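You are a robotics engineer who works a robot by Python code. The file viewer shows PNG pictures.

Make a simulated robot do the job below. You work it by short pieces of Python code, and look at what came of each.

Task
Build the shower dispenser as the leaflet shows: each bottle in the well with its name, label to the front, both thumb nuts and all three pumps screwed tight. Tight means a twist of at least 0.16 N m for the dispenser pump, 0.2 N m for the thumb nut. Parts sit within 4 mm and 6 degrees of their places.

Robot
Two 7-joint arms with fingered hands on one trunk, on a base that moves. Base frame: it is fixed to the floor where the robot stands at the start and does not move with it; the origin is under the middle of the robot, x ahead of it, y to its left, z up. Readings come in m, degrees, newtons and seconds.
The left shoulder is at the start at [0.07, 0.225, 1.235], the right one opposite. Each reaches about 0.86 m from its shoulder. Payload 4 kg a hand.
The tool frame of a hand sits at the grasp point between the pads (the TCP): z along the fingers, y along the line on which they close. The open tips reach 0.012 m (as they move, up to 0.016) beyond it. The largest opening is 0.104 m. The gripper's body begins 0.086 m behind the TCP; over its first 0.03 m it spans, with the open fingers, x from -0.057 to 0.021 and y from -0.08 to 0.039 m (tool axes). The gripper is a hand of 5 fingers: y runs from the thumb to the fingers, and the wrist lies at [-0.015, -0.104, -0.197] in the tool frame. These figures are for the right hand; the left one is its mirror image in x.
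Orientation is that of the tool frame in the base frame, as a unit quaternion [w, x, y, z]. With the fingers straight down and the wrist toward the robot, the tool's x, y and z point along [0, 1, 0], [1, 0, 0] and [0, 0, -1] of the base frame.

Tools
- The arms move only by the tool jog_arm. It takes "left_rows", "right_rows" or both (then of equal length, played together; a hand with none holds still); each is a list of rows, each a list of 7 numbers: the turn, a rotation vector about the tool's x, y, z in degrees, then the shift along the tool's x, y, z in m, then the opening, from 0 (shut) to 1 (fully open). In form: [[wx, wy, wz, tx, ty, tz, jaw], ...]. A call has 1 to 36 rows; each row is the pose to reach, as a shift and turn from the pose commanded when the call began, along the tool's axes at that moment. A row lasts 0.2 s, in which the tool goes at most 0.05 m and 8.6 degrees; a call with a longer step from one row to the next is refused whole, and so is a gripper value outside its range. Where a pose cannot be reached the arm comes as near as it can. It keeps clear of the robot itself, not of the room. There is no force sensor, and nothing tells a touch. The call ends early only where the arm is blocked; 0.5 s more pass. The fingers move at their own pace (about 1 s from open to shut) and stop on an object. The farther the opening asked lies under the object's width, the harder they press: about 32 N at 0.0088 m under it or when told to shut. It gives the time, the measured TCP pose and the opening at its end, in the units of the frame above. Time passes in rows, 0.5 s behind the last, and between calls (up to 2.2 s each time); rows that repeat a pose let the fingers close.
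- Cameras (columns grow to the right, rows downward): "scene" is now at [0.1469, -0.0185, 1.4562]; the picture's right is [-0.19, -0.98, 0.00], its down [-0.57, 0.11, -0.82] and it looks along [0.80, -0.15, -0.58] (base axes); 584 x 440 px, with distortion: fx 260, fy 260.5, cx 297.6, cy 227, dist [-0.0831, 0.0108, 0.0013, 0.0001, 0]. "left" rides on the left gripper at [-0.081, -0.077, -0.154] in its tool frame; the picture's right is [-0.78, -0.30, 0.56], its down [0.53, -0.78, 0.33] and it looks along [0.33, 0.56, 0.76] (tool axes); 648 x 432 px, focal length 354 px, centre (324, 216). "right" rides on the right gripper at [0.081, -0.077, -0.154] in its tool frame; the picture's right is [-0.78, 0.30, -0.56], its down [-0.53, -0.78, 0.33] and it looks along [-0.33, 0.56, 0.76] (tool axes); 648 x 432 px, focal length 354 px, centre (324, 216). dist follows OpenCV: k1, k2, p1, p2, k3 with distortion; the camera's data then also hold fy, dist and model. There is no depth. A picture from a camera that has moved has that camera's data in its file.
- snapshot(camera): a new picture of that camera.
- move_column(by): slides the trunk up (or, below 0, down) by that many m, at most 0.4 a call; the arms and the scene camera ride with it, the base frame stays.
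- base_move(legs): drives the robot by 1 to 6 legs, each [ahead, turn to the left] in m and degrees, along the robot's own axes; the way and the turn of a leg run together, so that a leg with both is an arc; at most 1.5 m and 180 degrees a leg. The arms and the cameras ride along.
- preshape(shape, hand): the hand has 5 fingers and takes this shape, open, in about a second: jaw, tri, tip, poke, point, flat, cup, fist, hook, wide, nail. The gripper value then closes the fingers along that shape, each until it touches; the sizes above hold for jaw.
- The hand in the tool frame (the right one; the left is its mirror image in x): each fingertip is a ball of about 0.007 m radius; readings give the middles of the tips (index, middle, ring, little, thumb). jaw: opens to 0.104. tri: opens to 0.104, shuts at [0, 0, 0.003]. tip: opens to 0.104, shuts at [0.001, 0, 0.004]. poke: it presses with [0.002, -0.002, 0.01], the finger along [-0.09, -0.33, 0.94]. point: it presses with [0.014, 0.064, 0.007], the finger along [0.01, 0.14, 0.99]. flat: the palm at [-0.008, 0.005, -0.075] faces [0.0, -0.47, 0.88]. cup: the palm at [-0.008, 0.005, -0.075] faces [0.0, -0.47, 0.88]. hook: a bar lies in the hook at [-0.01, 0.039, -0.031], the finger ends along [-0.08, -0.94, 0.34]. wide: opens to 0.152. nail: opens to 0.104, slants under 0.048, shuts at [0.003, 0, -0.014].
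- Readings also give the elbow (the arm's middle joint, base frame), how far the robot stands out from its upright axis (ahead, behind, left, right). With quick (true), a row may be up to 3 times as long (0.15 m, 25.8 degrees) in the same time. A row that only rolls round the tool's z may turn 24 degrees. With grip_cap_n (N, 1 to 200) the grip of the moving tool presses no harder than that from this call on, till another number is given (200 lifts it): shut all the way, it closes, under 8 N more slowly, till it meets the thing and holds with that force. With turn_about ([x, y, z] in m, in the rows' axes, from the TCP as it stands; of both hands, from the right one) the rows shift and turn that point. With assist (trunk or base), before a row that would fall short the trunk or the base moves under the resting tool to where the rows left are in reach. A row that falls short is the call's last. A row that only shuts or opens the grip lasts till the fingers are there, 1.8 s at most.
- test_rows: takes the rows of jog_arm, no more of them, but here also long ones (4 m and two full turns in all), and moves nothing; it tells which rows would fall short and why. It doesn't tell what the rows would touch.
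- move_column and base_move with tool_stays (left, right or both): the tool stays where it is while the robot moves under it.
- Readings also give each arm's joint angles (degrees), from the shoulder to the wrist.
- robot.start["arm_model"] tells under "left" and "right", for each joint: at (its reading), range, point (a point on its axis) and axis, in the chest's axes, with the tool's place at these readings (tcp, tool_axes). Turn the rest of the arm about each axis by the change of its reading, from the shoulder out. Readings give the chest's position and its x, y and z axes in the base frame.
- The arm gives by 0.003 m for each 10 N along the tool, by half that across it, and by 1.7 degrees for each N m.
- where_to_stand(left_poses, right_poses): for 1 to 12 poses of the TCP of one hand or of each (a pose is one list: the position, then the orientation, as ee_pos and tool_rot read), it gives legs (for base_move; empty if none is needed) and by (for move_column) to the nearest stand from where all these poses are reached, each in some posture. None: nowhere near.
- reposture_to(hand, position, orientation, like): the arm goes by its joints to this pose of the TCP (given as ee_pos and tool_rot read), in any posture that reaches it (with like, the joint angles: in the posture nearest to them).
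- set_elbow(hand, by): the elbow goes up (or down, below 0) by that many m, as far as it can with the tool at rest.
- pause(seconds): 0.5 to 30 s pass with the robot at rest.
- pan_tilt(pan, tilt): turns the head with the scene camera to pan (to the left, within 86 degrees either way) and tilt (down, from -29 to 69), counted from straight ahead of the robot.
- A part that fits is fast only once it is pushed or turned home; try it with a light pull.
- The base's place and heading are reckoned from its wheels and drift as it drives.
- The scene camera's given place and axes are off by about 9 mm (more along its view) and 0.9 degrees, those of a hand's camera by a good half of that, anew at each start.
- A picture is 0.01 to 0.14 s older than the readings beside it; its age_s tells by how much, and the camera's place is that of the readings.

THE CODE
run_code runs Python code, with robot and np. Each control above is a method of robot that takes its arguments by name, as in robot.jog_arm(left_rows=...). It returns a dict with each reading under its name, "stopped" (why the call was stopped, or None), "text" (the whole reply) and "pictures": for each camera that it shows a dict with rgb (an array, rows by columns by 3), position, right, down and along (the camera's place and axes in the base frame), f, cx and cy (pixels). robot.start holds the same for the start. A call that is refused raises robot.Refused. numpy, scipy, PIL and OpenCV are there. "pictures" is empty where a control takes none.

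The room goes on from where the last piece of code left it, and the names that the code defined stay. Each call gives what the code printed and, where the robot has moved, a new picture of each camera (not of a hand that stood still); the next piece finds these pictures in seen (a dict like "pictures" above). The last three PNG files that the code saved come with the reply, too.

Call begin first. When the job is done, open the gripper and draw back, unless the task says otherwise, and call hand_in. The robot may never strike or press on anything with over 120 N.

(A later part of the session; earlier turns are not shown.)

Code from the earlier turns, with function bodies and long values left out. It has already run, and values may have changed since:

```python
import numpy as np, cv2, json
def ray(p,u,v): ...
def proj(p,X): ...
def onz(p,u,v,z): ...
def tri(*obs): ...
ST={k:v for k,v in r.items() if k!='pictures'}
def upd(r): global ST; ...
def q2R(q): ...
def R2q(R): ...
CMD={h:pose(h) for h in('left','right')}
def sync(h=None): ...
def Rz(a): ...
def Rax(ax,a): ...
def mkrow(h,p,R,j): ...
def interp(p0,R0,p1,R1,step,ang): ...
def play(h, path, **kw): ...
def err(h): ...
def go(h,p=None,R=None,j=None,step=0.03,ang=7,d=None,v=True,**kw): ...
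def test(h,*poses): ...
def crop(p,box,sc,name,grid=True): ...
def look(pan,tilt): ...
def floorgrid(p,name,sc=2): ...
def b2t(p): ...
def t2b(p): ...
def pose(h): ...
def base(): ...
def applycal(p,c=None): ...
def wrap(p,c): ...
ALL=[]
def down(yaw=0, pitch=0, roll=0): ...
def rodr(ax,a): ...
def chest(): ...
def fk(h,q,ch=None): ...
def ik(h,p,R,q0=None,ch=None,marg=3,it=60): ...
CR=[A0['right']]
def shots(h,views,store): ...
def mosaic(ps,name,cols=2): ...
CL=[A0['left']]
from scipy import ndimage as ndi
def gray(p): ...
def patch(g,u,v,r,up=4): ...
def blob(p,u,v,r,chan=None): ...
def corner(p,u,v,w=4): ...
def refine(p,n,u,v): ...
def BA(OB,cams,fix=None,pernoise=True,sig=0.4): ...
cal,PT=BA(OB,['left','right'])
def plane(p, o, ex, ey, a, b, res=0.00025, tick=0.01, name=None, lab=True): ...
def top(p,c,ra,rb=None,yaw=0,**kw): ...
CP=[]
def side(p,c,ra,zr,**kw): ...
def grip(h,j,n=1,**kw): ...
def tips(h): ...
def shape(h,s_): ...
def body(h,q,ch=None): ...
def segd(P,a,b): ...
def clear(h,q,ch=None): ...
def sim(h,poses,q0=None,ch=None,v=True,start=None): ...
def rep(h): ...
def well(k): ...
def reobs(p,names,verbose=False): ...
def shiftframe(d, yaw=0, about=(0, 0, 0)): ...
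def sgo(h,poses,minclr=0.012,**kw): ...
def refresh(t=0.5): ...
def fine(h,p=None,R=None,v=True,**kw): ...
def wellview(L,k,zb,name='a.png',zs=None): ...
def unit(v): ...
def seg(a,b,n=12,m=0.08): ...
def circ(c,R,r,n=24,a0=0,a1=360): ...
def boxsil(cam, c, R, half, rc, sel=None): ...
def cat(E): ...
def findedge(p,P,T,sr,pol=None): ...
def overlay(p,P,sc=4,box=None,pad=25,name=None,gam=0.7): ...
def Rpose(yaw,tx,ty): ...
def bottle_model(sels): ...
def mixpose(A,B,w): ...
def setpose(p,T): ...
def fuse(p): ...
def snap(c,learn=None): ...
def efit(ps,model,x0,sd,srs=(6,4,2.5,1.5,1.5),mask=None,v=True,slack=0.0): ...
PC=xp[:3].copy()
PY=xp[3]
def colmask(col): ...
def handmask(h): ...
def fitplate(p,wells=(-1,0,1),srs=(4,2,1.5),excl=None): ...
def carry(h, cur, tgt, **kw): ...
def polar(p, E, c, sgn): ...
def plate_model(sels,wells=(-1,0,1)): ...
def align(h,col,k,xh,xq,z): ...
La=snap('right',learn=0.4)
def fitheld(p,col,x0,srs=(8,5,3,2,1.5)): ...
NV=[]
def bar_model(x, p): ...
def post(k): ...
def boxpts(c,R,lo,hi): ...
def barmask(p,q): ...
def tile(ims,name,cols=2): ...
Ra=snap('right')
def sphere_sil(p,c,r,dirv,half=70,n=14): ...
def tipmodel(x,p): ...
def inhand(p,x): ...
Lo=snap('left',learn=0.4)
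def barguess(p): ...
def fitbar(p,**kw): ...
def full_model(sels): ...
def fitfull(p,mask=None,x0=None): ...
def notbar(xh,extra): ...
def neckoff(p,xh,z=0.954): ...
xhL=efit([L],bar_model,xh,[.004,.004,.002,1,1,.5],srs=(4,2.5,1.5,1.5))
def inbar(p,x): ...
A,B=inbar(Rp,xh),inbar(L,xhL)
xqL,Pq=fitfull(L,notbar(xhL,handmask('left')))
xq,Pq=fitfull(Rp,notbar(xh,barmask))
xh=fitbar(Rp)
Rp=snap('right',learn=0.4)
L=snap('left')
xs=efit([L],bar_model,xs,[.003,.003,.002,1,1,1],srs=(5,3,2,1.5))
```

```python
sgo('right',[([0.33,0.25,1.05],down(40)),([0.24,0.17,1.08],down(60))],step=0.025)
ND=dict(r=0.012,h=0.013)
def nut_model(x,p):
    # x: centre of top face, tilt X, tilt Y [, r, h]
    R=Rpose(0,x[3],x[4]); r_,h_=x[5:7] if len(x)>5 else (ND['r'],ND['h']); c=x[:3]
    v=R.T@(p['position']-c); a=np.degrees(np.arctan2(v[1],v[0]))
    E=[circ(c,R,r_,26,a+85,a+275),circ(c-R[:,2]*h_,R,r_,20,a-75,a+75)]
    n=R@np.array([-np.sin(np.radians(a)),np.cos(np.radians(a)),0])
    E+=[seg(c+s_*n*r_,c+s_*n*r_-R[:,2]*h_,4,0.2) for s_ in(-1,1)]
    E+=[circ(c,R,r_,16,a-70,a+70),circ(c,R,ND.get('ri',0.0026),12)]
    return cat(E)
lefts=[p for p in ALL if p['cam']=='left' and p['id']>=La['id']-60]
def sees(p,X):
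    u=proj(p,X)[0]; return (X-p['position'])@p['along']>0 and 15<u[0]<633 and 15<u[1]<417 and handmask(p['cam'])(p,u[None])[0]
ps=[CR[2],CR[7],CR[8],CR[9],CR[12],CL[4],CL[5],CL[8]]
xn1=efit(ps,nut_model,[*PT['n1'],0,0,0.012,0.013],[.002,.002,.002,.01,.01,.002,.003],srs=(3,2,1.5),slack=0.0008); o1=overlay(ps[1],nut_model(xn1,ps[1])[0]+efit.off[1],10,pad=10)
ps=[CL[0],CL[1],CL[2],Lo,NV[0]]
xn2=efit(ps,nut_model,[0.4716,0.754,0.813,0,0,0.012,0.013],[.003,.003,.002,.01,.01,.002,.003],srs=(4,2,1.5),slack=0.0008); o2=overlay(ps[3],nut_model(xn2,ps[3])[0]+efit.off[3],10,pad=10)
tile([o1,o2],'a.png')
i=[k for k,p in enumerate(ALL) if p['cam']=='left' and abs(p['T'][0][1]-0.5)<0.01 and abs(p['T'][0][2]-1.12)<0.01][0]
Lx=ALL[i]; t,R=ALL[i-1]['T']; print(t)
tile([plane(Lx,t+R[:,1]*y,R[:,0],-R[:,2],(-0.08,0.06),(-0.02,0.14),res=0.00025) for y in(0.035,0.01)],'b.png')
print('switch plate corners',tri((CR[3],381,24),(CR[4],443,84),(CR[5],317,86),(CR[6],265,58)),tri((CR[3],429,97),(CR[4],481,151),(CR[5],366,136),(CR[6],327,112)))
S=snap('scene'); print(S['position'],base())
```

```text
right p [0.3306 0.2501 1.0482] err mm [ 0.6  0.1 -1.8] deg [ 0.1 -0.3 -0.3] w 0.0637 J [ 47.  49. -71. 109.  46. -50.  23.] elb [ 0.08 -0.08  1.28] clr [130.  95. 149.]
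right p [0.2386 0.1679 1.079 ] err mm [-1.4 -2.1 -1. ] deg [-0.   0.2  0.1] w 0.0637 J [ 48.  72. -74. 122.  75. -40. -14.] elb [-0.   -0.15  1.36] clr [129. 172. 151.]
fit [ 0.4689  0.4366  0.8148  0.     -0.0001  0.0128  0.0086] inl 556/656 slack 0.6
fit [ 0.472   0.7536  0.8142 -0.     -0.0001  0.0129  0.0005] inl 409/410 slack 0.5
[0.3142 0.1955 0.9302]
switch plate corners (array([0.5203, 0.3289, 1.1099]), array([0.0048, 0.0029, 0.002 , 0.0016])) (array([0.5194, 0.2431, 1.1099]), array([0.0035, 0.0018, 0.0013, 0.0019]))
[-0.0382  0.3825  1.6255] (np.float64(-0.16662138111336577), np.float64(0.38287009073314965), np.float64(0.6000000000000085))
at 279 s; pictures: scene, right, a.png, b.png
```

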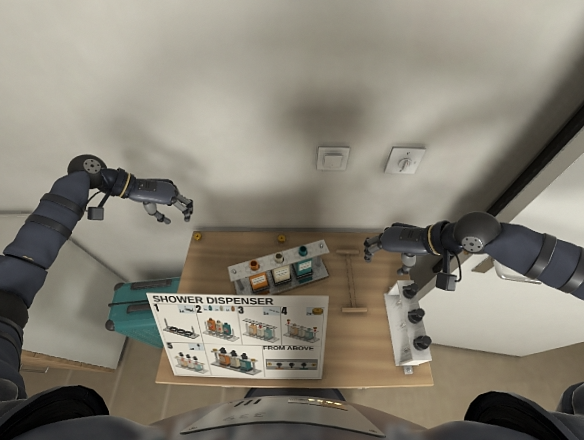

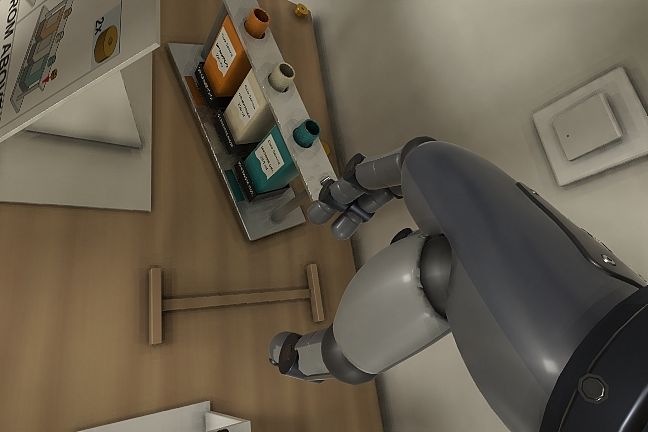

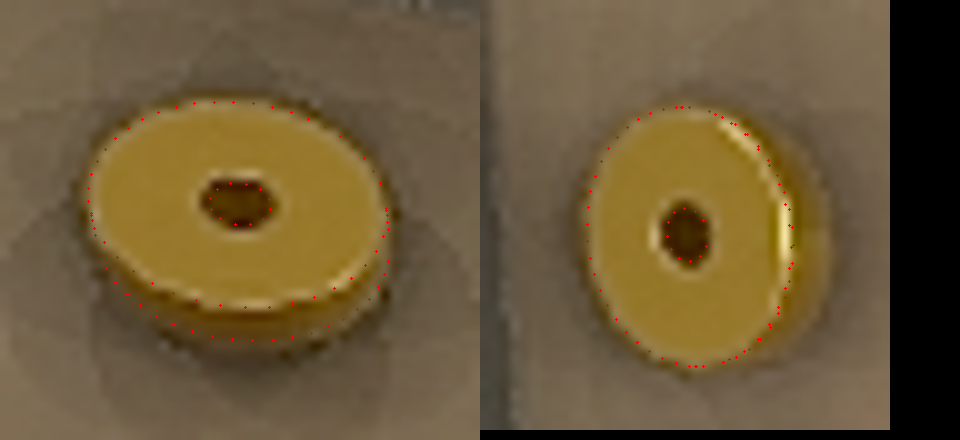

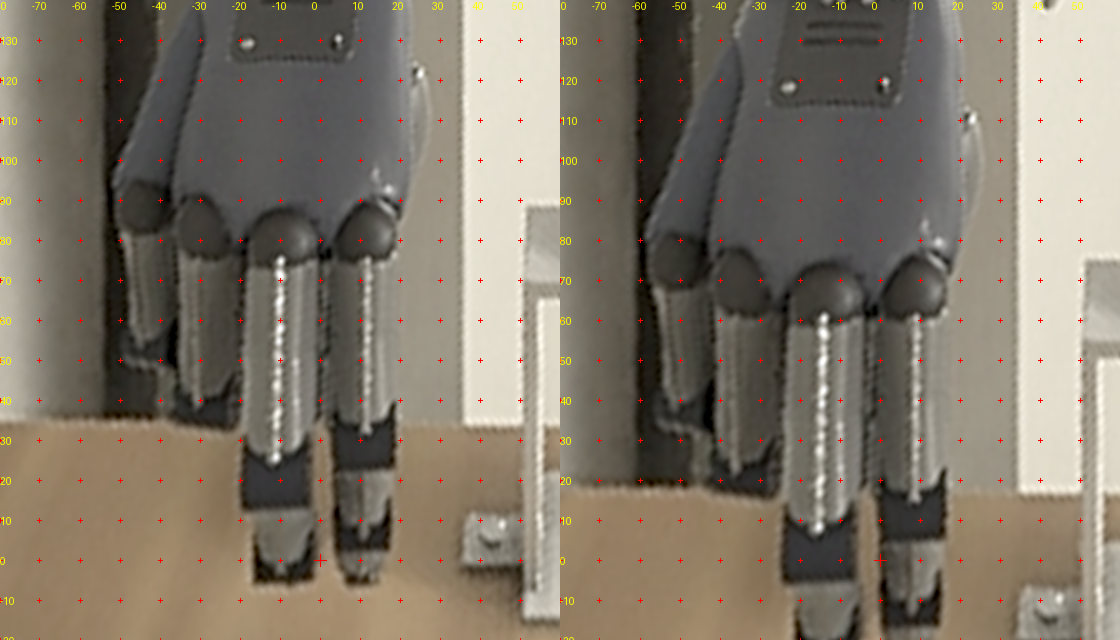

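```python
ND.update(r=0.013,h=0.014,ri=0.003)
def body(h,q,ch=None):
    p,R,pts,_=fk(h,q,ch); m=1 if h=='right' else -1; B=[]
    for t in np.linspace(0,1,8): B.append((*(pts[1]*(1-t)+pts[3]*t),0.06)); 
    for t in np.linspace(0,1,12): B.append((*(pts[3]*(1-t)+pts[5]*t),0.055-0.015*t))
    for x,y,z,r in[(-.015,-.104,-.197,.042),(-.015,-.07,-.15,.036),(-.012,-.035,-.115,.036),(0.01,0.03,-.078,.014),(-.01,0.03,-.078,.014),(-.045,0.02,-.082,.013),(-.045,0.02,-.048,.01),(-.028,0.022,-.042,.01),(0.009,0.048,-.03,.01),(-.01,0.05,-.033,.01),(0,-0.035,-.05,.014),(0,-0.028,-.075,.02),(0.009,0.026,0.004,.008),(-0.009,0.026,0.004,.008),(0,-0.027,0.004,.008),(.085,-.084,-.163,.022),(.04,-.08,-.16,.012)]:
        B.append((*(p+R@np.array([m*x,y,z])),r))
    return np.array(B)
ASM=dict(on=True,pumps=[])
def clear(h,q,ch=None):
    B=body(h,q,ch); P=B[:,:3]; r=B[:,3]
    dy=np.maximum(0,np.maximum(0.303-P[:,1],P[:,1]-0.718))
    leaf=np.hypot(segd(P[:,[0,2]],[0.012,0.8],[0.164,1.063]),dy)-r
    wall=0.521-P[:,0]-r
    def boxd(P,c,half): return np.linalg.norm(np.maximum(0,abs(P-c)-half),axis=1)
    sw=np.minimum(boxd(P,[0.52,0.286,1.153],[0.011,0.045,0.045]),boxd(P,[0.52,0.11,1.16],[0.035,0.05,0.05]))-r
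    door=np.minimum(segd(P[:,:2],[0.30,-0.11],[0.20,-0.9])-r, segd(P,[0.23,-0.16,1.02],[0.215,-0.3,1.02])-0.02-r)
    Q=(P-PC)@Rz(PY); a=boxd(Q,[0,0,0.0625],[0.025,0.153,0.0625])
    for k in(-1,0,1): a=np.minimum(a,segd(Q,[0,0.075*k,0.12],[0,0.075*k,0.18 if k in ASM['pumps'] else 0.14])-0.017)
    a=(a-r); a[-5:-2]=1
    return np.array([leaf.min(),min(wall.min(),sw.min()),door.min(),a.min()])
def sim(h,poses,q0=None,ch=None,v=True,start=None):
    p0,R0=start or CMD[h]; q=q0; out=[]
    for p,R in poses:
        p=np.array(p,float); worst=0; cl=np.ones(4)
        for a,b in interp(p0,R0,p,R,0.03,8):
            q,e,pts=ik(h,a,b,q,ch); worst=max(worst,e); cl=np.minimum(cl,clear(h,q,ch))
        out.append((q,worst,pts,cl)); p0,R0=p,R
        if v: print(p.round(3),'q',q.round(0),'e %.4f'%worst,'elb',pts[3].round(2),'leaf/wall/door/asm',(cl*1000).round(0))
    return out
lean=lambda a,yaw: Rax([0,1,0],-a)@down(yaw)
for bx,z in((-0.08,1.36),(-0.06,1.38)):
    ch=(np.array([bx,0.383,z]),np.eye(3)); print(bx,z)
    sim('left',[([0.42,0.72,1.05],down(-80)),([0.472,0.754,0.9],lean(14,-85)),([0.472,0.754,0.814],lean(14,-85)),([0.43,0.72,0.814],down(-85)),([0.43,0.72,0.99],down(-85)),([0.274,0.559,0.99],down(0)),([0.274,0.559,0.946],down(20)),([0.274,0.559,0.946],down(-120)),([0.274,0.559,1.0],down(-85)),([0.44,0.5,1.0],lean(14,-88)),([0.469,0.437,0.96],lean(14,-88)),([0.469,0.437,0.814],lean(14,-88)),([0.445,0.44,0.814],down(-88)),([0.445,0.44,1.0],down(-88)),([0.366,0.305,1.0],down(-50)),([0.366,0.305,0.955],down(-40)),([0.366,0.305,0.955],down(-120))],ch=ch,start=(CMD['left'][0]+[bx+0.167,0,z-1.435],CMD['left'][1]))
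```

```text
-0.08 1.36
[0.42 0.72 1.05] q [ 34.  56. -28.  87.  95. -84. -67.] e 0.0000 elb [0.11 0.88 1.21] leaf/wall/door/asm [143.  27. 722. 197.]
[0.472 0.754 0.9  ] q [  30.   44.  -28.   61.   92.  -70. -103.] e 0.0000 elb [0.13 0.83 1.16] leaf/wall/door/asm [ 91.   5. 722. 185.]
[0.472 0.754 0.814] q [  34.   34.  -29.   38.   91.  -67. -120.] e 0.0001 elb [0.16 0.79 1.14] leaf/wall/door/asm [ 42.   5. 722. 194.]
[0.43  0.72  0.814] q [  33.   35.  -35.   45.   88.  -73. -103.] e 0.0001 elb [0.15 0.79 1.14] leaf/wall/door/asm [ 41.  20. 722. 150.]
[0.43 0.72 0.99] q [ 34.  50. -30.  77.  92. -84. -78.] e 0.0000 elb [0.13 0.85 1.19] leaf/wall/door/asm [ 59.  31. 722. 150.]
[0.274 0.559 0.99 ] q [ -7.  36. -30. 141.   1. -87.  46.] e 0.0004 elb [-0.02  0.79  1.09] leaf/wall/door/asm [ 50.  44. 572.  64.]
[0.274 0.559 0.946] q [-10.  26. -33. 133. -17. -91.  58.] e 0.0000 elb [-0.05  0.74  1.06] leaf/wall/door/asm [ 15. 188. 544.  39.]
[0.274 0.559 0.946] q [ 33.  52. -58. 107.  91. -75. -79.] e 0.0001 elb [0.12 0.86 1.18] leaf/wall/door/asm [ 15. 140. 553.   3.]
[0.274 0.559 1.   ] q [ 27.  64. -51. 124.  82. -57. -41.] e 0.0000 elb [0.08 0.9  1.22] leaf/wall/door/asm [ 63. 151. 609.  25.]
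[0.44 0.5  1.  ] q [ 42.  41. -53.  99.  75. -60. -52.] e 0.0000 elb [0.17 0.81 1.17] leaf/wall/door/asm [ 82.  38. 566.  55.]
[0.469 0.437 0.96 ] q [ 44.  29. -57.  87.  69. -57. -53.] e 0.0000 elb [0.2  0.75 1.15] leaf/wall/door/asm [ 43.   9. 512.  92.]
[0.469 0.437 0.814] q [ 36.  19. -59.  62.  74. -44. -75.] e 0.0000 elb [0.19 0.7  1.11] leaf/wall/door/asm [ -7.   9. 512.  11.]
[0.445 0.44  0.814] q [ 40.  17. -59.  55.  81. -56. -73.] e 0.0000 elb [0.2  0.69 1.12] leaf/wall/door/asm [  1.  15. 510.  22.]
[0.445 0.44  1.   ] q [ 49.  28. -57.  85.  80. -70. -47.] e 0.0000 elb [0.22 0.75 1.17] leaf/wall/door/asm [ 14.  17. 510.  47.]
[0.366 0.305 1.   ] q [ 40.  15. -64. 106.  31. -73.  22.] e 0.0002 elb [0.2  0.68 1.12] leaf/wall/door/asm [  8.  29. 373.  72.]
[0.366 0.305 0.955] q [ 34.  13. -66. 102.  19. -71.  31.] e 0.0000 elb [0.18 0.67 1.1 ] leaf/wall/door/asm [-23.  95. 376.  36.]
[0.366 0.305 0.955] q [ 54.  10. -74.  74.  88. -71. -67.] e 0.0000 elb [0.26 0.65 1.17] leaf/wall/door/asm [-11.  48. 359.  31.]
-0.06 1.38
[0.42 0.72 1.05] q [ 28.  58. -26.  90.  96. -80. -67.] e 0.0000 elb [0.11 0.88 1.23] leaf/wall/door/asm [156.  17. 714. 204.]
[0.472 0.754 0.9  ] q [  26.   45.  -27.   63.   92.  -68. -104.] e 0.0000 elb [0.13 0.83 1.17] leaf/wall/door/asm [102.   5. 714. 185.]
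[0.472 0.754 0.814] q [  30.   35.  -29.   40.   92.  -65. -121.] e 0.0001 elb [0.16 0.79 1.15] leaf/wall/door/asm [ 51.   5. 714. 194.]
[0.43  0.72  0.814] q [  29.   35.  -34.   47.   89.  -71. -104.] e 0.0001 elb [0.16 0.79 1.15] leaf/wall/door/asm [ 51.  20. 714. 150.]
[0.43 0.72 0.99] q [ 29.  52. -30.  80.  93. -81. -79.] e 0.0000 elb [0.13 0.86 1.2 ] leaf/wall/door/asm [ 69.  31. 714. 150.]
[0.274 0.559 0.99 ] q [-15.  33. -27. 141.  -4. -82.  42.] e 0.0002 elb [-0.05  0.78  1.1 ] leaf/wall/door/asm [ 50.  44. 572.  64.]
[0.274 0.559 0.946] q [-19.  21. -29. 133. -22. -84.  55.] e 0.0000 elb [-0.07  0.72  1.08] leaf/wall/door/asm [ 15. 188. 544.  39.]
[0.274 0.559 0.946] q [ 30.  53. -59. 108.  89. -72. -80.] e 0.0001 elb [0.13 0.86 1.2 ] leaf/wall/door/asm [ 15. 140. 553.   3.]
[0.274 0.559 1.   ] q [ 23.  65. -52. 125.  79. -53. -41.] e 0.0000 elb [0.08 0.9  1.24] leaf/wall/door/asm [ 63. 151. 609.  25.]
[0.44 0.5  1.  ] q [ 38.  42. -54. 102.  72. -58. -51.] e 0.0000 elb [0.18 0.82 1.19] leaf/wall/door/asm [ 82.  38. 566.  55.]
[0.469 0.437 0.96 ] q [ 40.  30. -58.  89.  67. -55. -52.] e 0.0000 elb [0.21 0.76 1.16] leaf/wall/door/asm [ 56.   9. 512.  92.]
[0.469 0.437 0.814] q [ 34.  20. -60.  63.  74. -41. -75.] e 0.0000 elb [0.19 0.7  1.12] leaf/wall/door/asm [  7.   9. 512.  11.]
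[0.445 0.44  0.814] q [ 37.  18. -59.  57.  81. -53. -73.] e 0.0000 elb [0.21 0.69 1.13] leaf/wall/door/asm [ 14.  15. 510.  22.]
[0.445 0.44  1.   ] q [ 46.  30. -58.  89.  79. -68. -46.] e 0.0000 elb [0.23 0.76 1.18] leaf/wall/door/asm [ 27.  17. 510.  47.]
[0.366 0.305 1.   ] q [ 35.  15. -64. 107.  26. -72.  22.] e 0.0002 elb [0.2  0.68 1.12] leaf/wall/door/asm [ 11.  29. 373.  72.]
[0.366 0.305 0.955] q [ 30.  13. -65. 103.  15. -70.  31.] e 0.0000 elb [0.18 0.67 1.1 ] leaf/wall/door/asm [-19.  95. 376.  36.]
[0.366 0.305 0.955] q [ 52.  11. -75.  77.  86. -69. -66.] e 0.0000 elb [0.27 0.65 1.18] leaf/wall/door/asm [ -7.  48. 359.  31.]
at 279 s; pictures: none, as the robot has not moved
```

```python
sgo('left',[([0.28,0.72,1.12],down(-75))],step=0.025)
sgo('right',[([0.21,0.17,1.12],down(45))],step=0.025)
r=upd(robot.base_move(legs=[[0.11,0]])); print(base())
r=upd(robot.move_column(by=-0.03)); refresh(1.5); sync(); rep('left'); rep('right'); print(ST['chest position'])
Rp=snap('right',learn=0.5); L=snap('left',learn=0.5)
xq,Pq=fitfull(Rp); xs=efit([Rp],bar_model,np.r_[PC[:2],0.933,-70.6,0,0],[.003,.003,.001,1,.1,.1],srs=(5,3,2,1.5),mask=barmask)
xs=efit([L],bar_model,np.r_[PC[:2],0.933,-70.6,0,0],[.003,.003,.001,1,.1,.1],srs=(5,3,2,1.5))
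for n,x in(('n1',xn1),('n2',xn2)):
    if sees(L,x[:3]): efit([L],nut_model,x[:5],[.003,.003,.0005,.01,.01],srs=(5,3,1.5))
```

```text
left p [0.2813 0.7178 1.1201] err mm [ 1.3 -2.2  0.1] deg [ 0.2 -0.  -0. ] w 0.038 J [ 22.  65. -24. 100.  99. -74. -60.] elb [-0.04  0.9   1.3 ] clr [118. 178. 761. 225.]
right p [0.2102 0.1685 1.1208] err mm [ 0.2 -1.5  0.8] deg [-0.1 -0.2 -0.1] w 0.0637 J [ 46.  79. -70. 136.  55. -44.  19.] elb [-0.03 -0.16  1.38] clr [127. 218. 196. 246.]
(np.float64(-0.05627735674875435), np.float64(0.38322545958664556), np.float64(0.30000000000000426))
left p [0.3916 0.7194 1.091 ] err mm [0. 0. 0.] deg [0. 0. 0.] w 0.038 J [ 22.  65. -24. 100.  99. -74. -60.] elb [0.08 0.9  1.27] clr [213.  67. 713. 221.]
right p [0.3193 0.1699 1.0902] err mm [0. 0. 0.] deg [0. 0. 0.] w 0.0637 J [ 45.  79. -70. 136.  55. -44.  19.] elb [ 0.08 -0.16  1.35] clr [193. 107. 102. 191.]
[0.6644, 0.2459, 1.4061]
fit [ 0.3205  0.4316  0.8071 19.6504] inl 197/384 
fit [  0.3199   0.4307   0.9325 -70.5242  -0.0019  -0.0014] inl 109/236 
fit [  0.3214   0.4291   0.9328 -70.7339   0.0216   0.0132] inl 174/236 
fit [ 0.4697  0.4376  0.8148  0.0001 -0.0001] inl 68/82 
fit [ 0.474   0.753   0.8141  0.     -0.0001] inl 63/82
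at 285 s; pictures: scene, right, left
```

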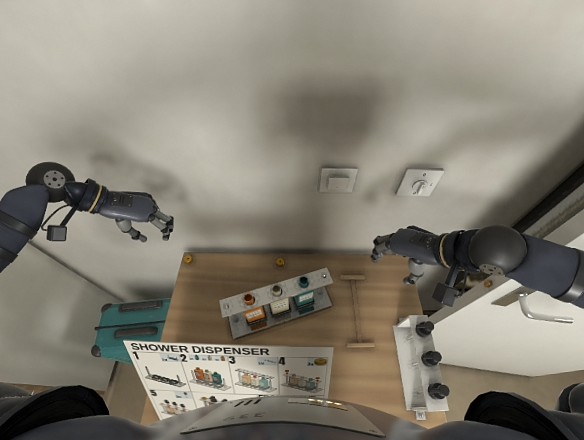

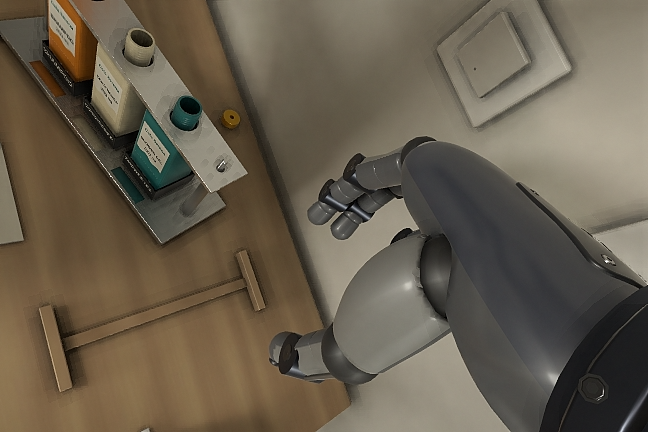

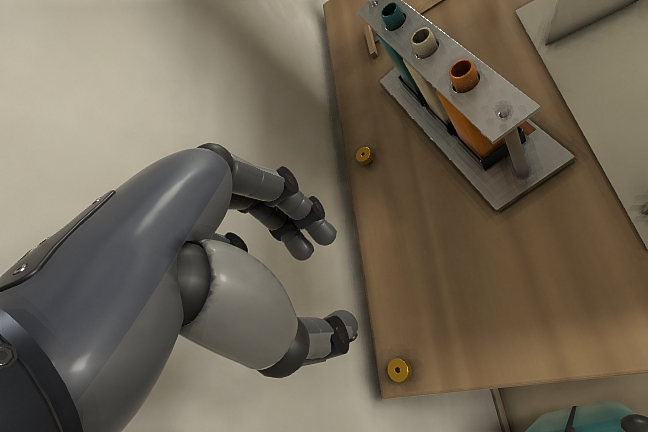

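```python
def fitnut(p,x0,sd=(.003,.003,.0004,.01,.01),srs=(6,4,2.5,1.5),mask=None,v=True):
    def yellow(p,q):
        hsv=cv2.cvtColor(p['rgb'],cv2.COLOR_RGB2HSV); m=(hsv[...,0]>14)&(hsv[...,0]<28)&(hsv[...,1]>165)
        m=ndi.binary_dilation(ndi.binary_opening(m),iterations=4)
        return m[np.clip(q[:,1].astype(int),0,431),np.clip(q[:,0].astype(int),0,647)]
    return efit([p],nut_model,x0,sd,srs=srs,mask=mask or yellow,v=v)
Rl=lean(14,-85)
sgo('left',[([0.43,0.745,0.95],Rl),([0.46,0.754,0.87],Rl)],step=0.02,ang=5); L=snap('left',learn=0.5)
x=fitnut(L,[0.473,0.753,0.8142,0,0])
go('left',[x[0],x[1],0.84],Rl,j=0.42,step=0.008); L=snap('left',learn=0.3)
x=fitnut(L,x); overlay(L,nut_model(x,L)[0],5,pad=60,name='a.png')
```

```text
left p [0.43   0.7451 0.9483] err mm [ 0.   0.1 -1.7] deg [-0.3  0.1  0.2] w 0.038 J [ 16.  52. -25.  78.  95. -64. -97.] elb [0.09 0.86 1.21] clr [139.  46. 713. 166.]
left p [0.4593 0.7528 0.8694] err mm [-0.7 -1.2 -0.6] deg [-0.4  0.1 -0.3] w 0.038 J [  25.   40.  -28.   53.   93.  -65. -114.] elb [0.14 0.81 1.18] clr [ 89.  18. 713. 185.]
fit [0.4741 0.7535 0.8141 0.0001 0.    ] inl 49/82 
left p [0.4746 0.753  0.8397] err mm [ 0.5 -0.5 -0.3] deg [0.  0.2 0.2] w 0.0427 J [  30.   34.  -29.   40.   92.  -65. -121.] elb [0.16 0.79 1.17] clr [ 71.   2. 713. 195.]
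fit [0.4739 0.7534 0.8139 0.0001 0.    ] inl 45/82
at 290 s; pictures: scene, left, a.png
```

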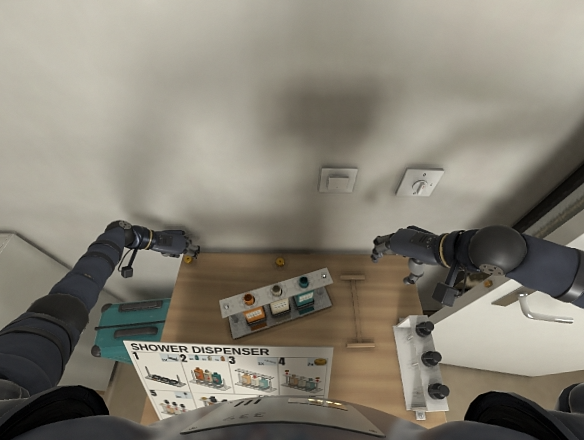

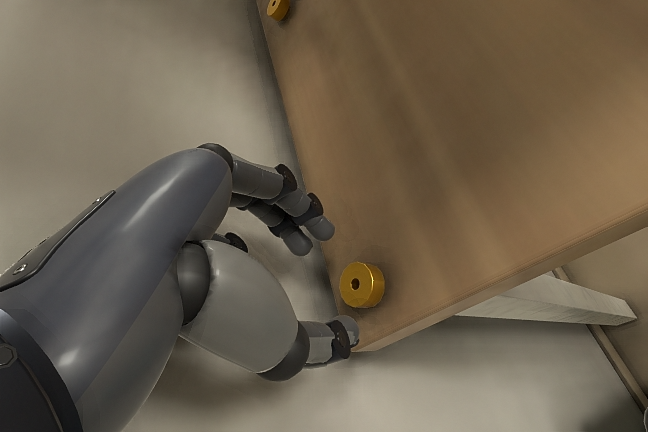

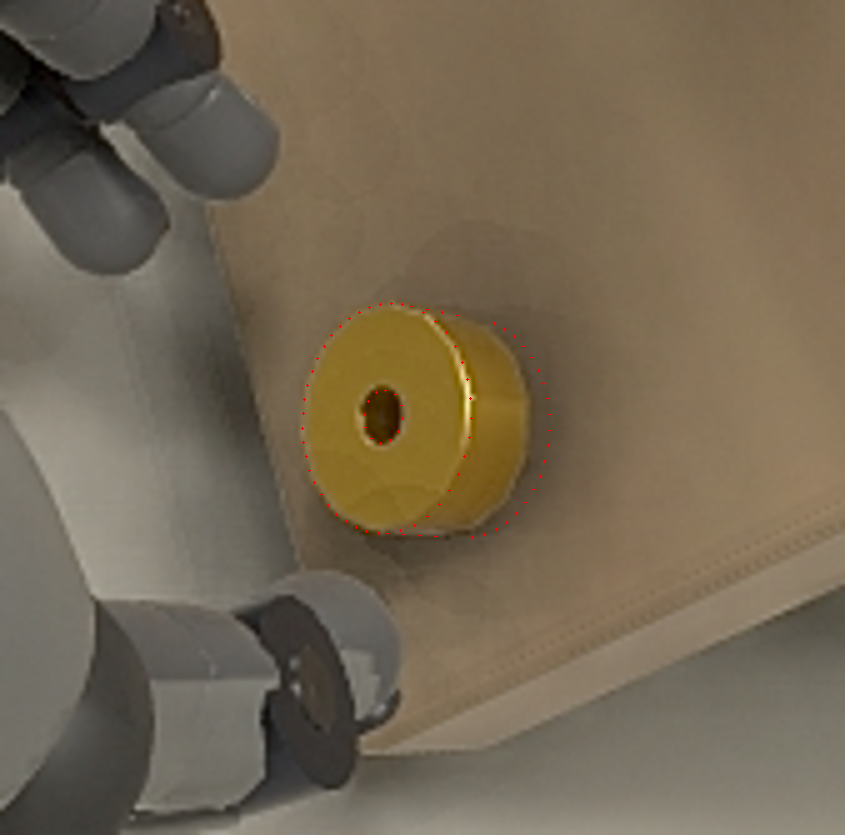

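```python
ls=[p for p in ALL if p['cam']=='left'][-3:]
x=efit(ls,nut_model,[0.474,0.7534,0.813,0,0,0.013,0.0105],[.002,.002,.003,.01,.01,.001,.002],srs=(4,2.5,1.5),slack=0.0005)
ims=[side(p,xn1,0.025,(0.78,0.84),res=0.00012,tick=0.005) for p in(CP[0],CP[1],NV[4],Ra)]+[side(p,x,0.025,(0.78,0.84),res=0.00012,tick=0.005) for p in ls[1:]]+[side(ls[-1],[0.4697,0.4376],0.025,(0.78,0.84),res=0.00012,tick=0.005),side(ls[-2],[0.4697,0.4376],0.025,(0.78,0.84),res=0.00012,tick=0.005)]
tile(ims,'a.png',4)
```

```text
fit [ 0.4747  0.7531  0.8129  0.0001 -0.0001  0.0127  0.0104] inl 208/246 slack 0.1
Traceback (most recent call last):
  File "code70", line 4, in <module>
    ims=[side(p,xn1,0.025,(0.78,0.84),res=0.00012,tick=0.005) for p in(CP[0],CP[1],NV[4],Ra)]+[side(p,x,0.025,(0.78,0.84),res=0.00012,tick=0.005) for p in ls[1:]]+[side(ls[-1],[0.4697,0.4376],0.025,(0.78,0.84),res=0.00012,tick=0.005),side(ls[-2],[0.4697,0.4376],0.025,(0.78,0.84),res=0.00012,tick=0.005)]
         ~~~~^^^^^^^^^^^^^^^^^^^^^^^^^^^^^^^^^^^^^^^^^^^^^^^^
  File "code25", line 14, in side
    d=np.array(c,float)-p['position']; d[2]=0; d/=np.linalg.norm(d)
      ~~~~~~~~~~~~~~~~~^~~~~~~~~~~~~~
ValueError: operands could not be broadcast together with shapes (7,) (3,)
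at 290 s; pictures: none, as the robot has not moved
```

```python
sv=lambda p,c: side(p,np.array([c[0],c[1],0.81]),0.025,(0.78,0.84),res=0.00012,tick=0.005)
tile([sv(p,xn1) for p in(CP[0],CP[1],NV[4],Ra)]+[sv(p,x) for p in ls[1:]]+[sv(p,[0.4697,0.4376]) for p in ls[1:]],'a.png',4)
```

```text
at 290 s; pictures: a.png
```

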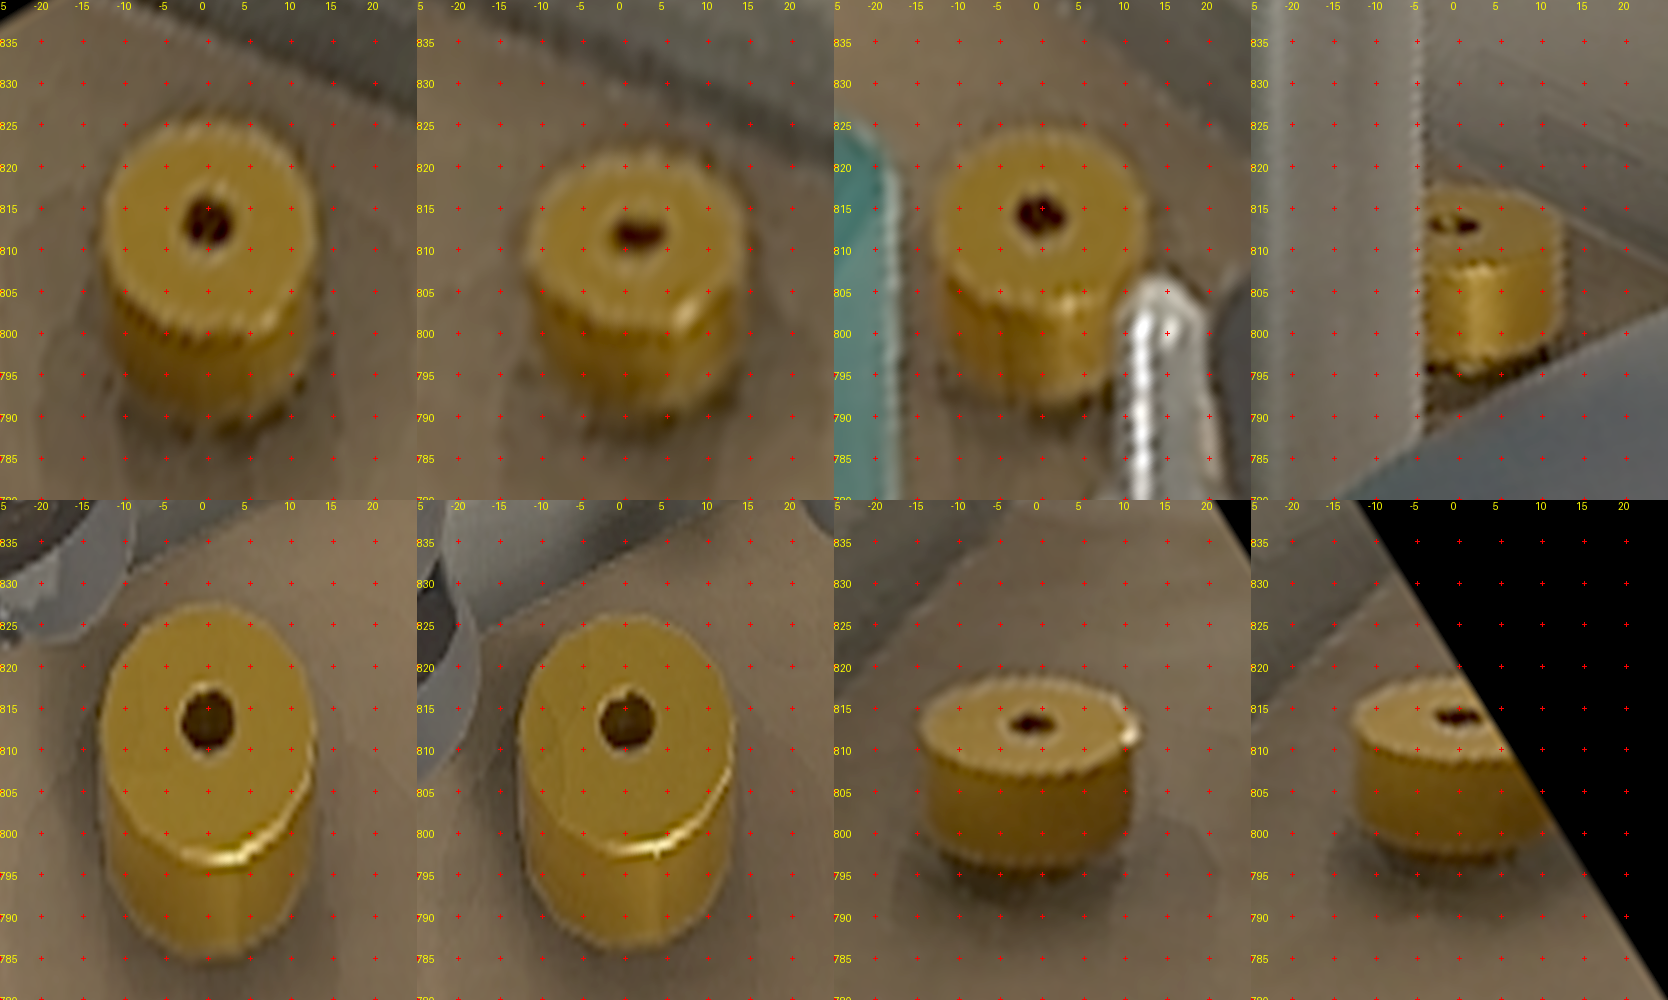

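```python
ND.update(r=0.0128,h=0.0108); ZN=0.8128
go('left',d=[-0.015,0,0.01],step=0.01); shape('left','tip'); grip('left',0.4)
go('left',[0.4745,0.7532,0.828],step=0.008); L=snap('left',learn=0.3)
x=fitnut(L,[0.4745,0.7532,ZN,0,0])
c=np.r_[x[:2],0.8095]-Rl@np.array([0,0,0.004])
go('left',c,step=0.004); La=snap('left')
grip('left',0.17,n=4,grip_cap_n=6); print(ST['left_width'],tips('left')[[0,4]].ravel()*1000); Lb=snap('left')
go('left',d=[0,0,0.005],step=0.0025); Lc=snap('left')
x2=fitnut(Lc,x+[0,0,0.005,0,0],sd=(.003,.003,.003,8,8))
tile([crop(p,(250,190,430,370),3.4,None) for p in(La,Lb,Lc)],'a.png',3)
```

```text
left p [0.4595 0.7539 0.8488] err mm [ 0.2  0.9 -1.2] deg [0.2 0.1 0.3] w 0.0427 J [  26.   37.  -28.   48.   92.  -64. -116.] elb [0.14 0.8  1.17] clr [ 77.  18. 713. 184.]
left p [0.4755 0.7537 0.827 ] err mm [ 1.   0.5 -1. ] deg [0.1 0.  0.2] w 0.0396 J [  32.   32.  -28.   34.   92.  -65. -125.] elb [0.18 0.78 1.17] clr [ 66.   1. 713. 196.]
fit [0.474  0.7525 0.8127 0.0001 0.    ] inl 68/82 
left p [0.473  0.7526 0.8126] err mm [-0.   0.1 -0.8] deg [ 0.2 -0.   0.1] w 0.0396 J [  34.   30.  -30.   28.   93.  -64. -128.] elb [0.18 0.77 1.17] clr [ 62.   4. 713. 194.]
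0.0227 [ -0.1  17.    3.9  -0.5 -18.7   3. ]
left p [0.4731 0.7519 0.8179] err mm [ 0.  -0.6 -0.5] deg [0.2 0.1 0.1] w 0.0227 J [  33.   32.  -30.   31.   93.  -64. -126.] elb [0.18 0.77 1.17] clr [ 62.   5. 713. 193.]
fit [ 0.474   0.7516  0.8182  1.4071 -1.7266] inl 61/82
at 299 s; pictures: scene, left, a.png
```

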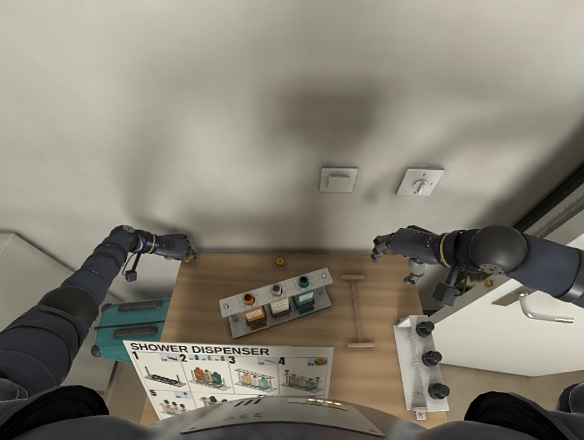

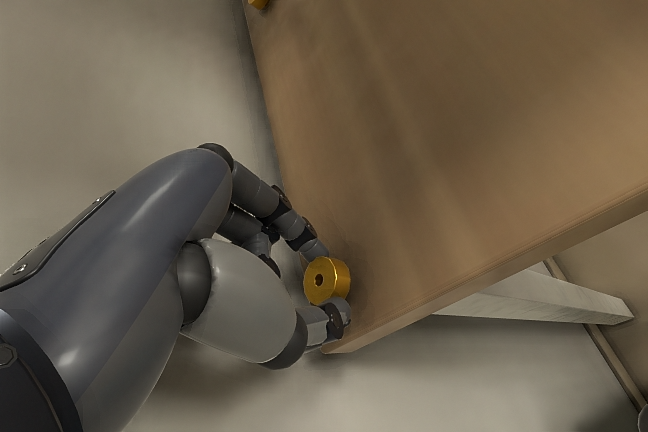

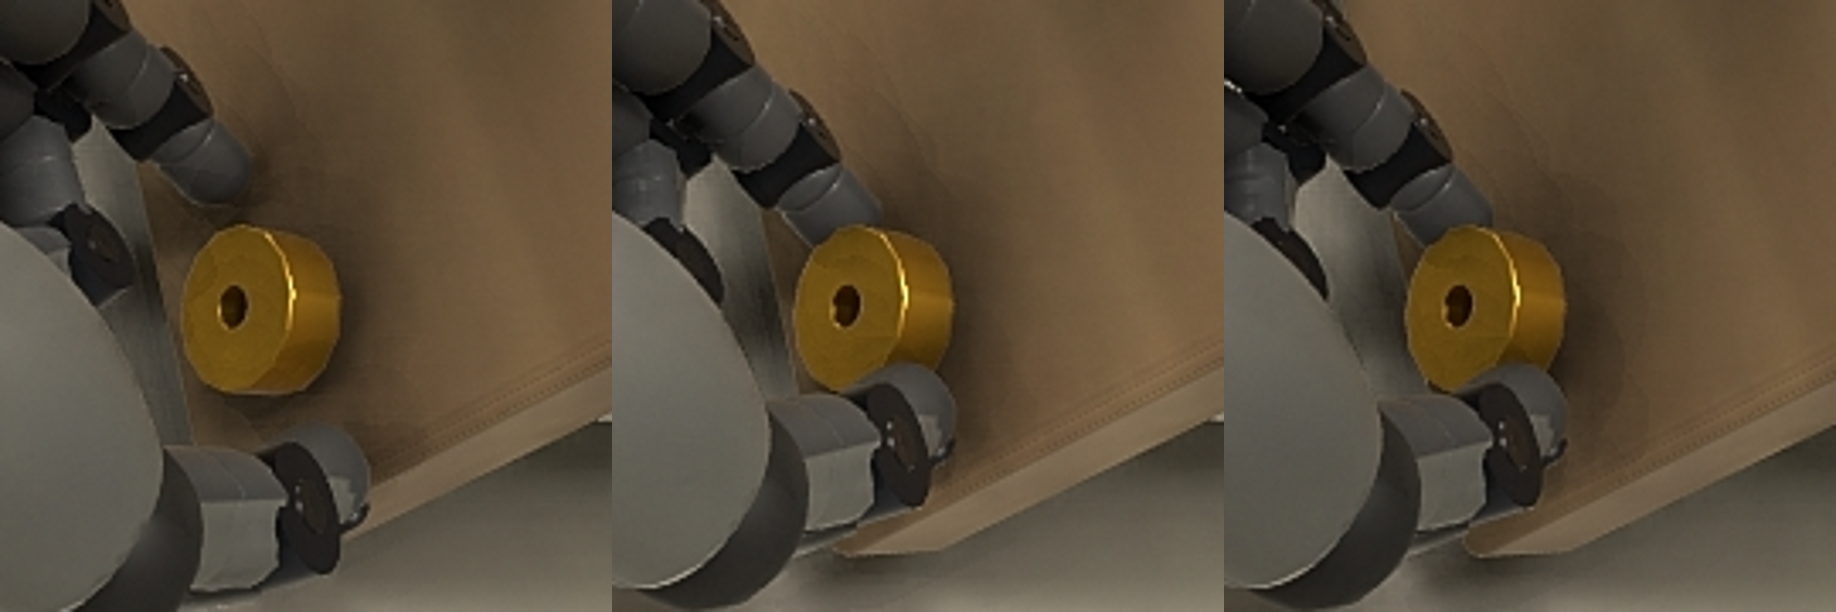

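```python
go('left',[0.42,0.70,CMD['left'][0][2]],step=0.01)
go('left',d=[0,0,-0.0052],step=0.002); grip('left',0.4,n=2)
go('left',d=[0,0,0.03],step=0.01); go('left',[0.42,0.70,0.85],down(-70),step=0.01,ang=4)
shape('left','tri'); grip('left',0.4)
L=snap('left',learn=0.4); x=fitnut(L,[0.421,0.70,ZN,0,0])
go('left',[x[0],x[1],0.828],step=0.008); L=snap('left',learn=0.3); x=fitnut(L,x)
Rg=CMD['left'][1]
go('left',np.r_[x[:2],0.8135]-Rg@[0,0.001,0],step=0.004); La=snap('left')
grip('left',0.12,n=4,grip_cap_n=10); print(ST['left_width'],tips('left')[[0,1,4]].ravel()*1000); Lb=snap('left')
go('left',d=[0,0,0.01],step=0.003); Lc=snap('left')
x2=fitnut(Lc,x+[0,0,0.01,0,0],sd=(.003,.003,.003,8,8)); print('in hand',Lc['T'][1].T@(x2[:3]-Lc['T'][0])*1000)
tile([crop(p,(250,190,430,370),3.4,None) for p in(La,Lb)]+[overlay(Lc,nut_model(x2,Lc)[0],3.4,box=(250,190,430,370))],'a.png',3)
```

```text
left p [0.4193 0.6994 0.8185] err mm [-0.7 -0.6  0.1] deg [ 0.1 -0.1  0.1] w 0.0227 J [  16.   38.  -30.   61.   90.  -56. -110.] elb [0.1  0.8  1.15] clr [ 48.  58. 713. 119.]
left p [0.4191 0.6996 0.813 ] err mm [-0.9 -0.4 -0.2] deg [0.  0.1 0.1] w 0.0227 J [  16.   37.  -30.   59.   90.  -56. -111.] elb [0.1  0.8  1.15] clr [ 44.  57. 713. 119.]
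left p [0.4193 0.7009 0.8436] err mm [-0.7  0.9  0.4] deg [0.2 0.1 0.1] w 0.0414 J [  15.   40.  -29.   67.   90.  -57. -105.] elb [0.09 0.81 1.16] clr [ 61.  58. 713. 119.]
left p [0.4201 0.7014 0.8485] err mm [ 0.1  1.4 -1.5] deg [ 0.2 -0.   0.2] w 0.0414 J [ 19.  40. -31.  65.  86. -60. -82.] elb [0.11 0.81 1.17] clr [ 65.  39. 713. 140.]
fit [ 0.4209  0.6995  0.8129  0.     -0.    ] inl 82/82 
left p [0.4205 0.6998 0.8297] err mm [-0.4  0.4  1.7] deg [ 0.2 -0.2  0.1] w 0.0415 J [ 20.  37. -31.  60.  86. -59. -86.] elb [0.11 0.8  1.16] clr [ 54.  38. 713. 141.]
fit [ 0.4208  0.6998  0.8129  0.     -0.0001] inl 79/82 
left p [0.4181 0.7016 0.8131] err mm [-2.4  0.9 -0.4] deg [ 0.1 -0.1  0. ] w 0.0415 J [ 21.  36. -31.  55.  87. -58. -90.] elb [0.12 0.79 1.15] clr [ 46.  39. 713. 140.]
0.0211 [ -9.5  16.6   4.1   9.1  15.8   2.9  -0.3 -18.    1.7]
left p [0.4198 0.7016 0.8239] err mm [-0.7  0.9  0.4] deg [ 0.2 -0.1  0.1] w 0.0211 J [ 21.  37. -33.  58.  88. -58. -88.] elb [0.12 0.8  1.16] clr [ 55.  39. 713. 141.]
fit [ 0.4217  0.7001  0.8229  1.6143 -1.4605] inl 63/82 
in hand [0.6931 1.8751 0.3415]
at 314 s; pictures: scene, left, a.png
```

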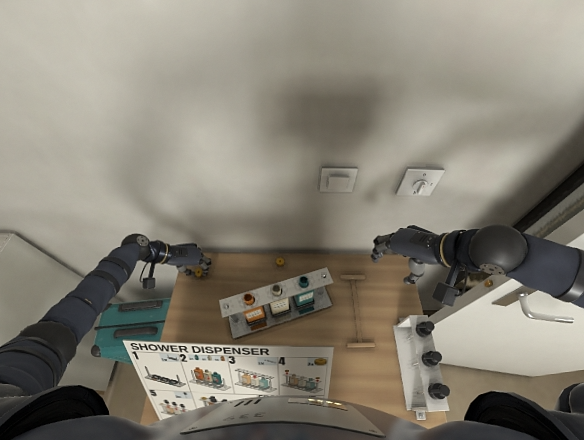

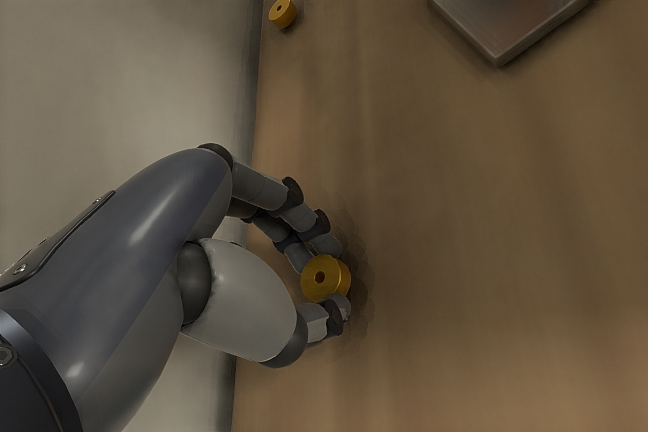

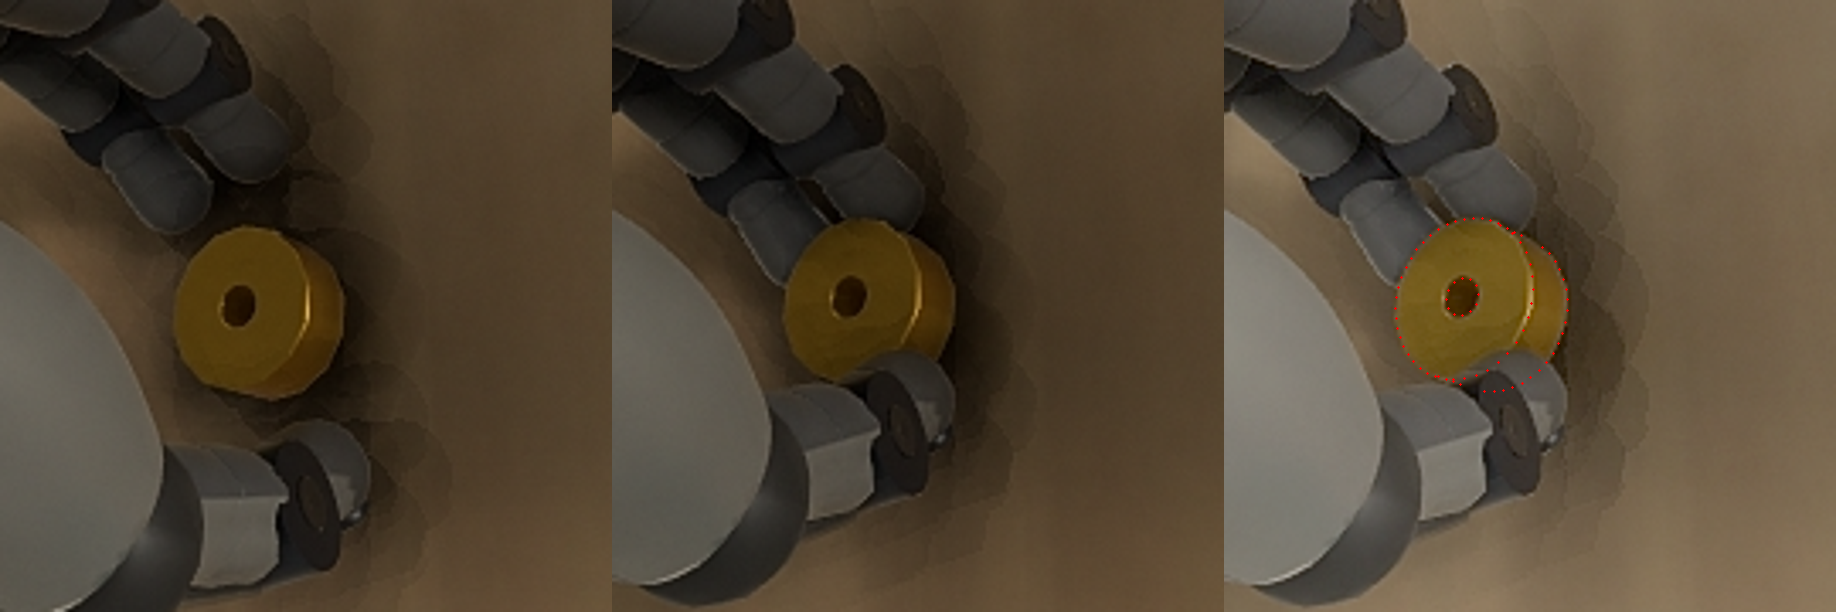

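```python
SL=post(1); print(SL)
sgo('left',[([0.41,0.69,0.99],down(-70))],step=0.02)
SV=[]
for yaw in(-25,-70,-120):
    sgo('left',[([SL[0],SL[1],0.988],down(yaw))],step=0.02,ang=6,minclr=0.008); SV.append(snap('left',learn=0.4))
def nutmask(p,q):
    hm=handmask(p['cam'])(p,q); cx=326 if p['cam']=='left' else 322
    return hm&(np.hypot(q[:,0]-cx,q[:,1]-280)>30)
XB=[efit([p],bar_model,np.r_[0.3212,0.4305,0.933,-70.6,0,0],[.003,.003,.001,1,.1,.1],srs=(6,4,2,1.5),mask=nutmask) for p in SV]
tile([crop(p,(260,200,460,400),3,None) for p in SV]+[plane(inbar(p,x),[-0.135,0,0.013],[1,0,0],[0,1,0],(-0.015,0.015),(-0.015,0.015),res=0.00005,tick=0.005) for p,x in zip(SV,XB)],'a.png',3)
```

```text
[0.2739 0.5588 0.8079]
left p [0.4119 0.6915 0.9914] err mm [1.9 1.5 1.4] deg [-0.1 -0.3  0.1] w 0.0211 J [ 18.  54. -28.  92.  88. -65. -61.] elb [0.09 0.87 1.22] clr [142.  48. 713. 155.]
left p [0.2723 0.5595 0.9875] err mm [-1.6  0.6 -0.5] deg [-0.3 -0.1 -0.1] w 0.021 J [-17.  43. -24. 135.  16. -62.  22.] elb [-0.04  0.83  1.16] clr [ 53. 190. 622.  49.]
left p [0.2738 0.5612 0.9873] err mm [-0.   2.3 -0.7] deg [ 0.2 -0.  -0.2] w 0.021 J [  5.  59. -38. 125.  63. -51. -28.] elb [0.04 0.88 1.23] clr [ 67. 185. 612.  45.]
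left p [0.2739 0.5586 0.989 ] err mm [ 0.  -0.2  1. ] deg [-0.3 -0.1 -0. ] w 0.021 J [ 24.  51. -49. 111.  87. -79. -79.] elb [0.11 0.85 1.21] clr [ 73. 139. 613.  56.]
fit [  0.3223   0.43     0.9336 -70.8913  -0.0235   0.0075] inl 148/236 
fit [  0.32     0.4276   0.9327 -70.8724  -0.0049  -0.0008] inl 164/236 
fit [  0.3186   0.43     0.933  -70.6535   0.0001  -0.0021] inl 26/236
at 323 s; pictures: scene, left, a.png
```

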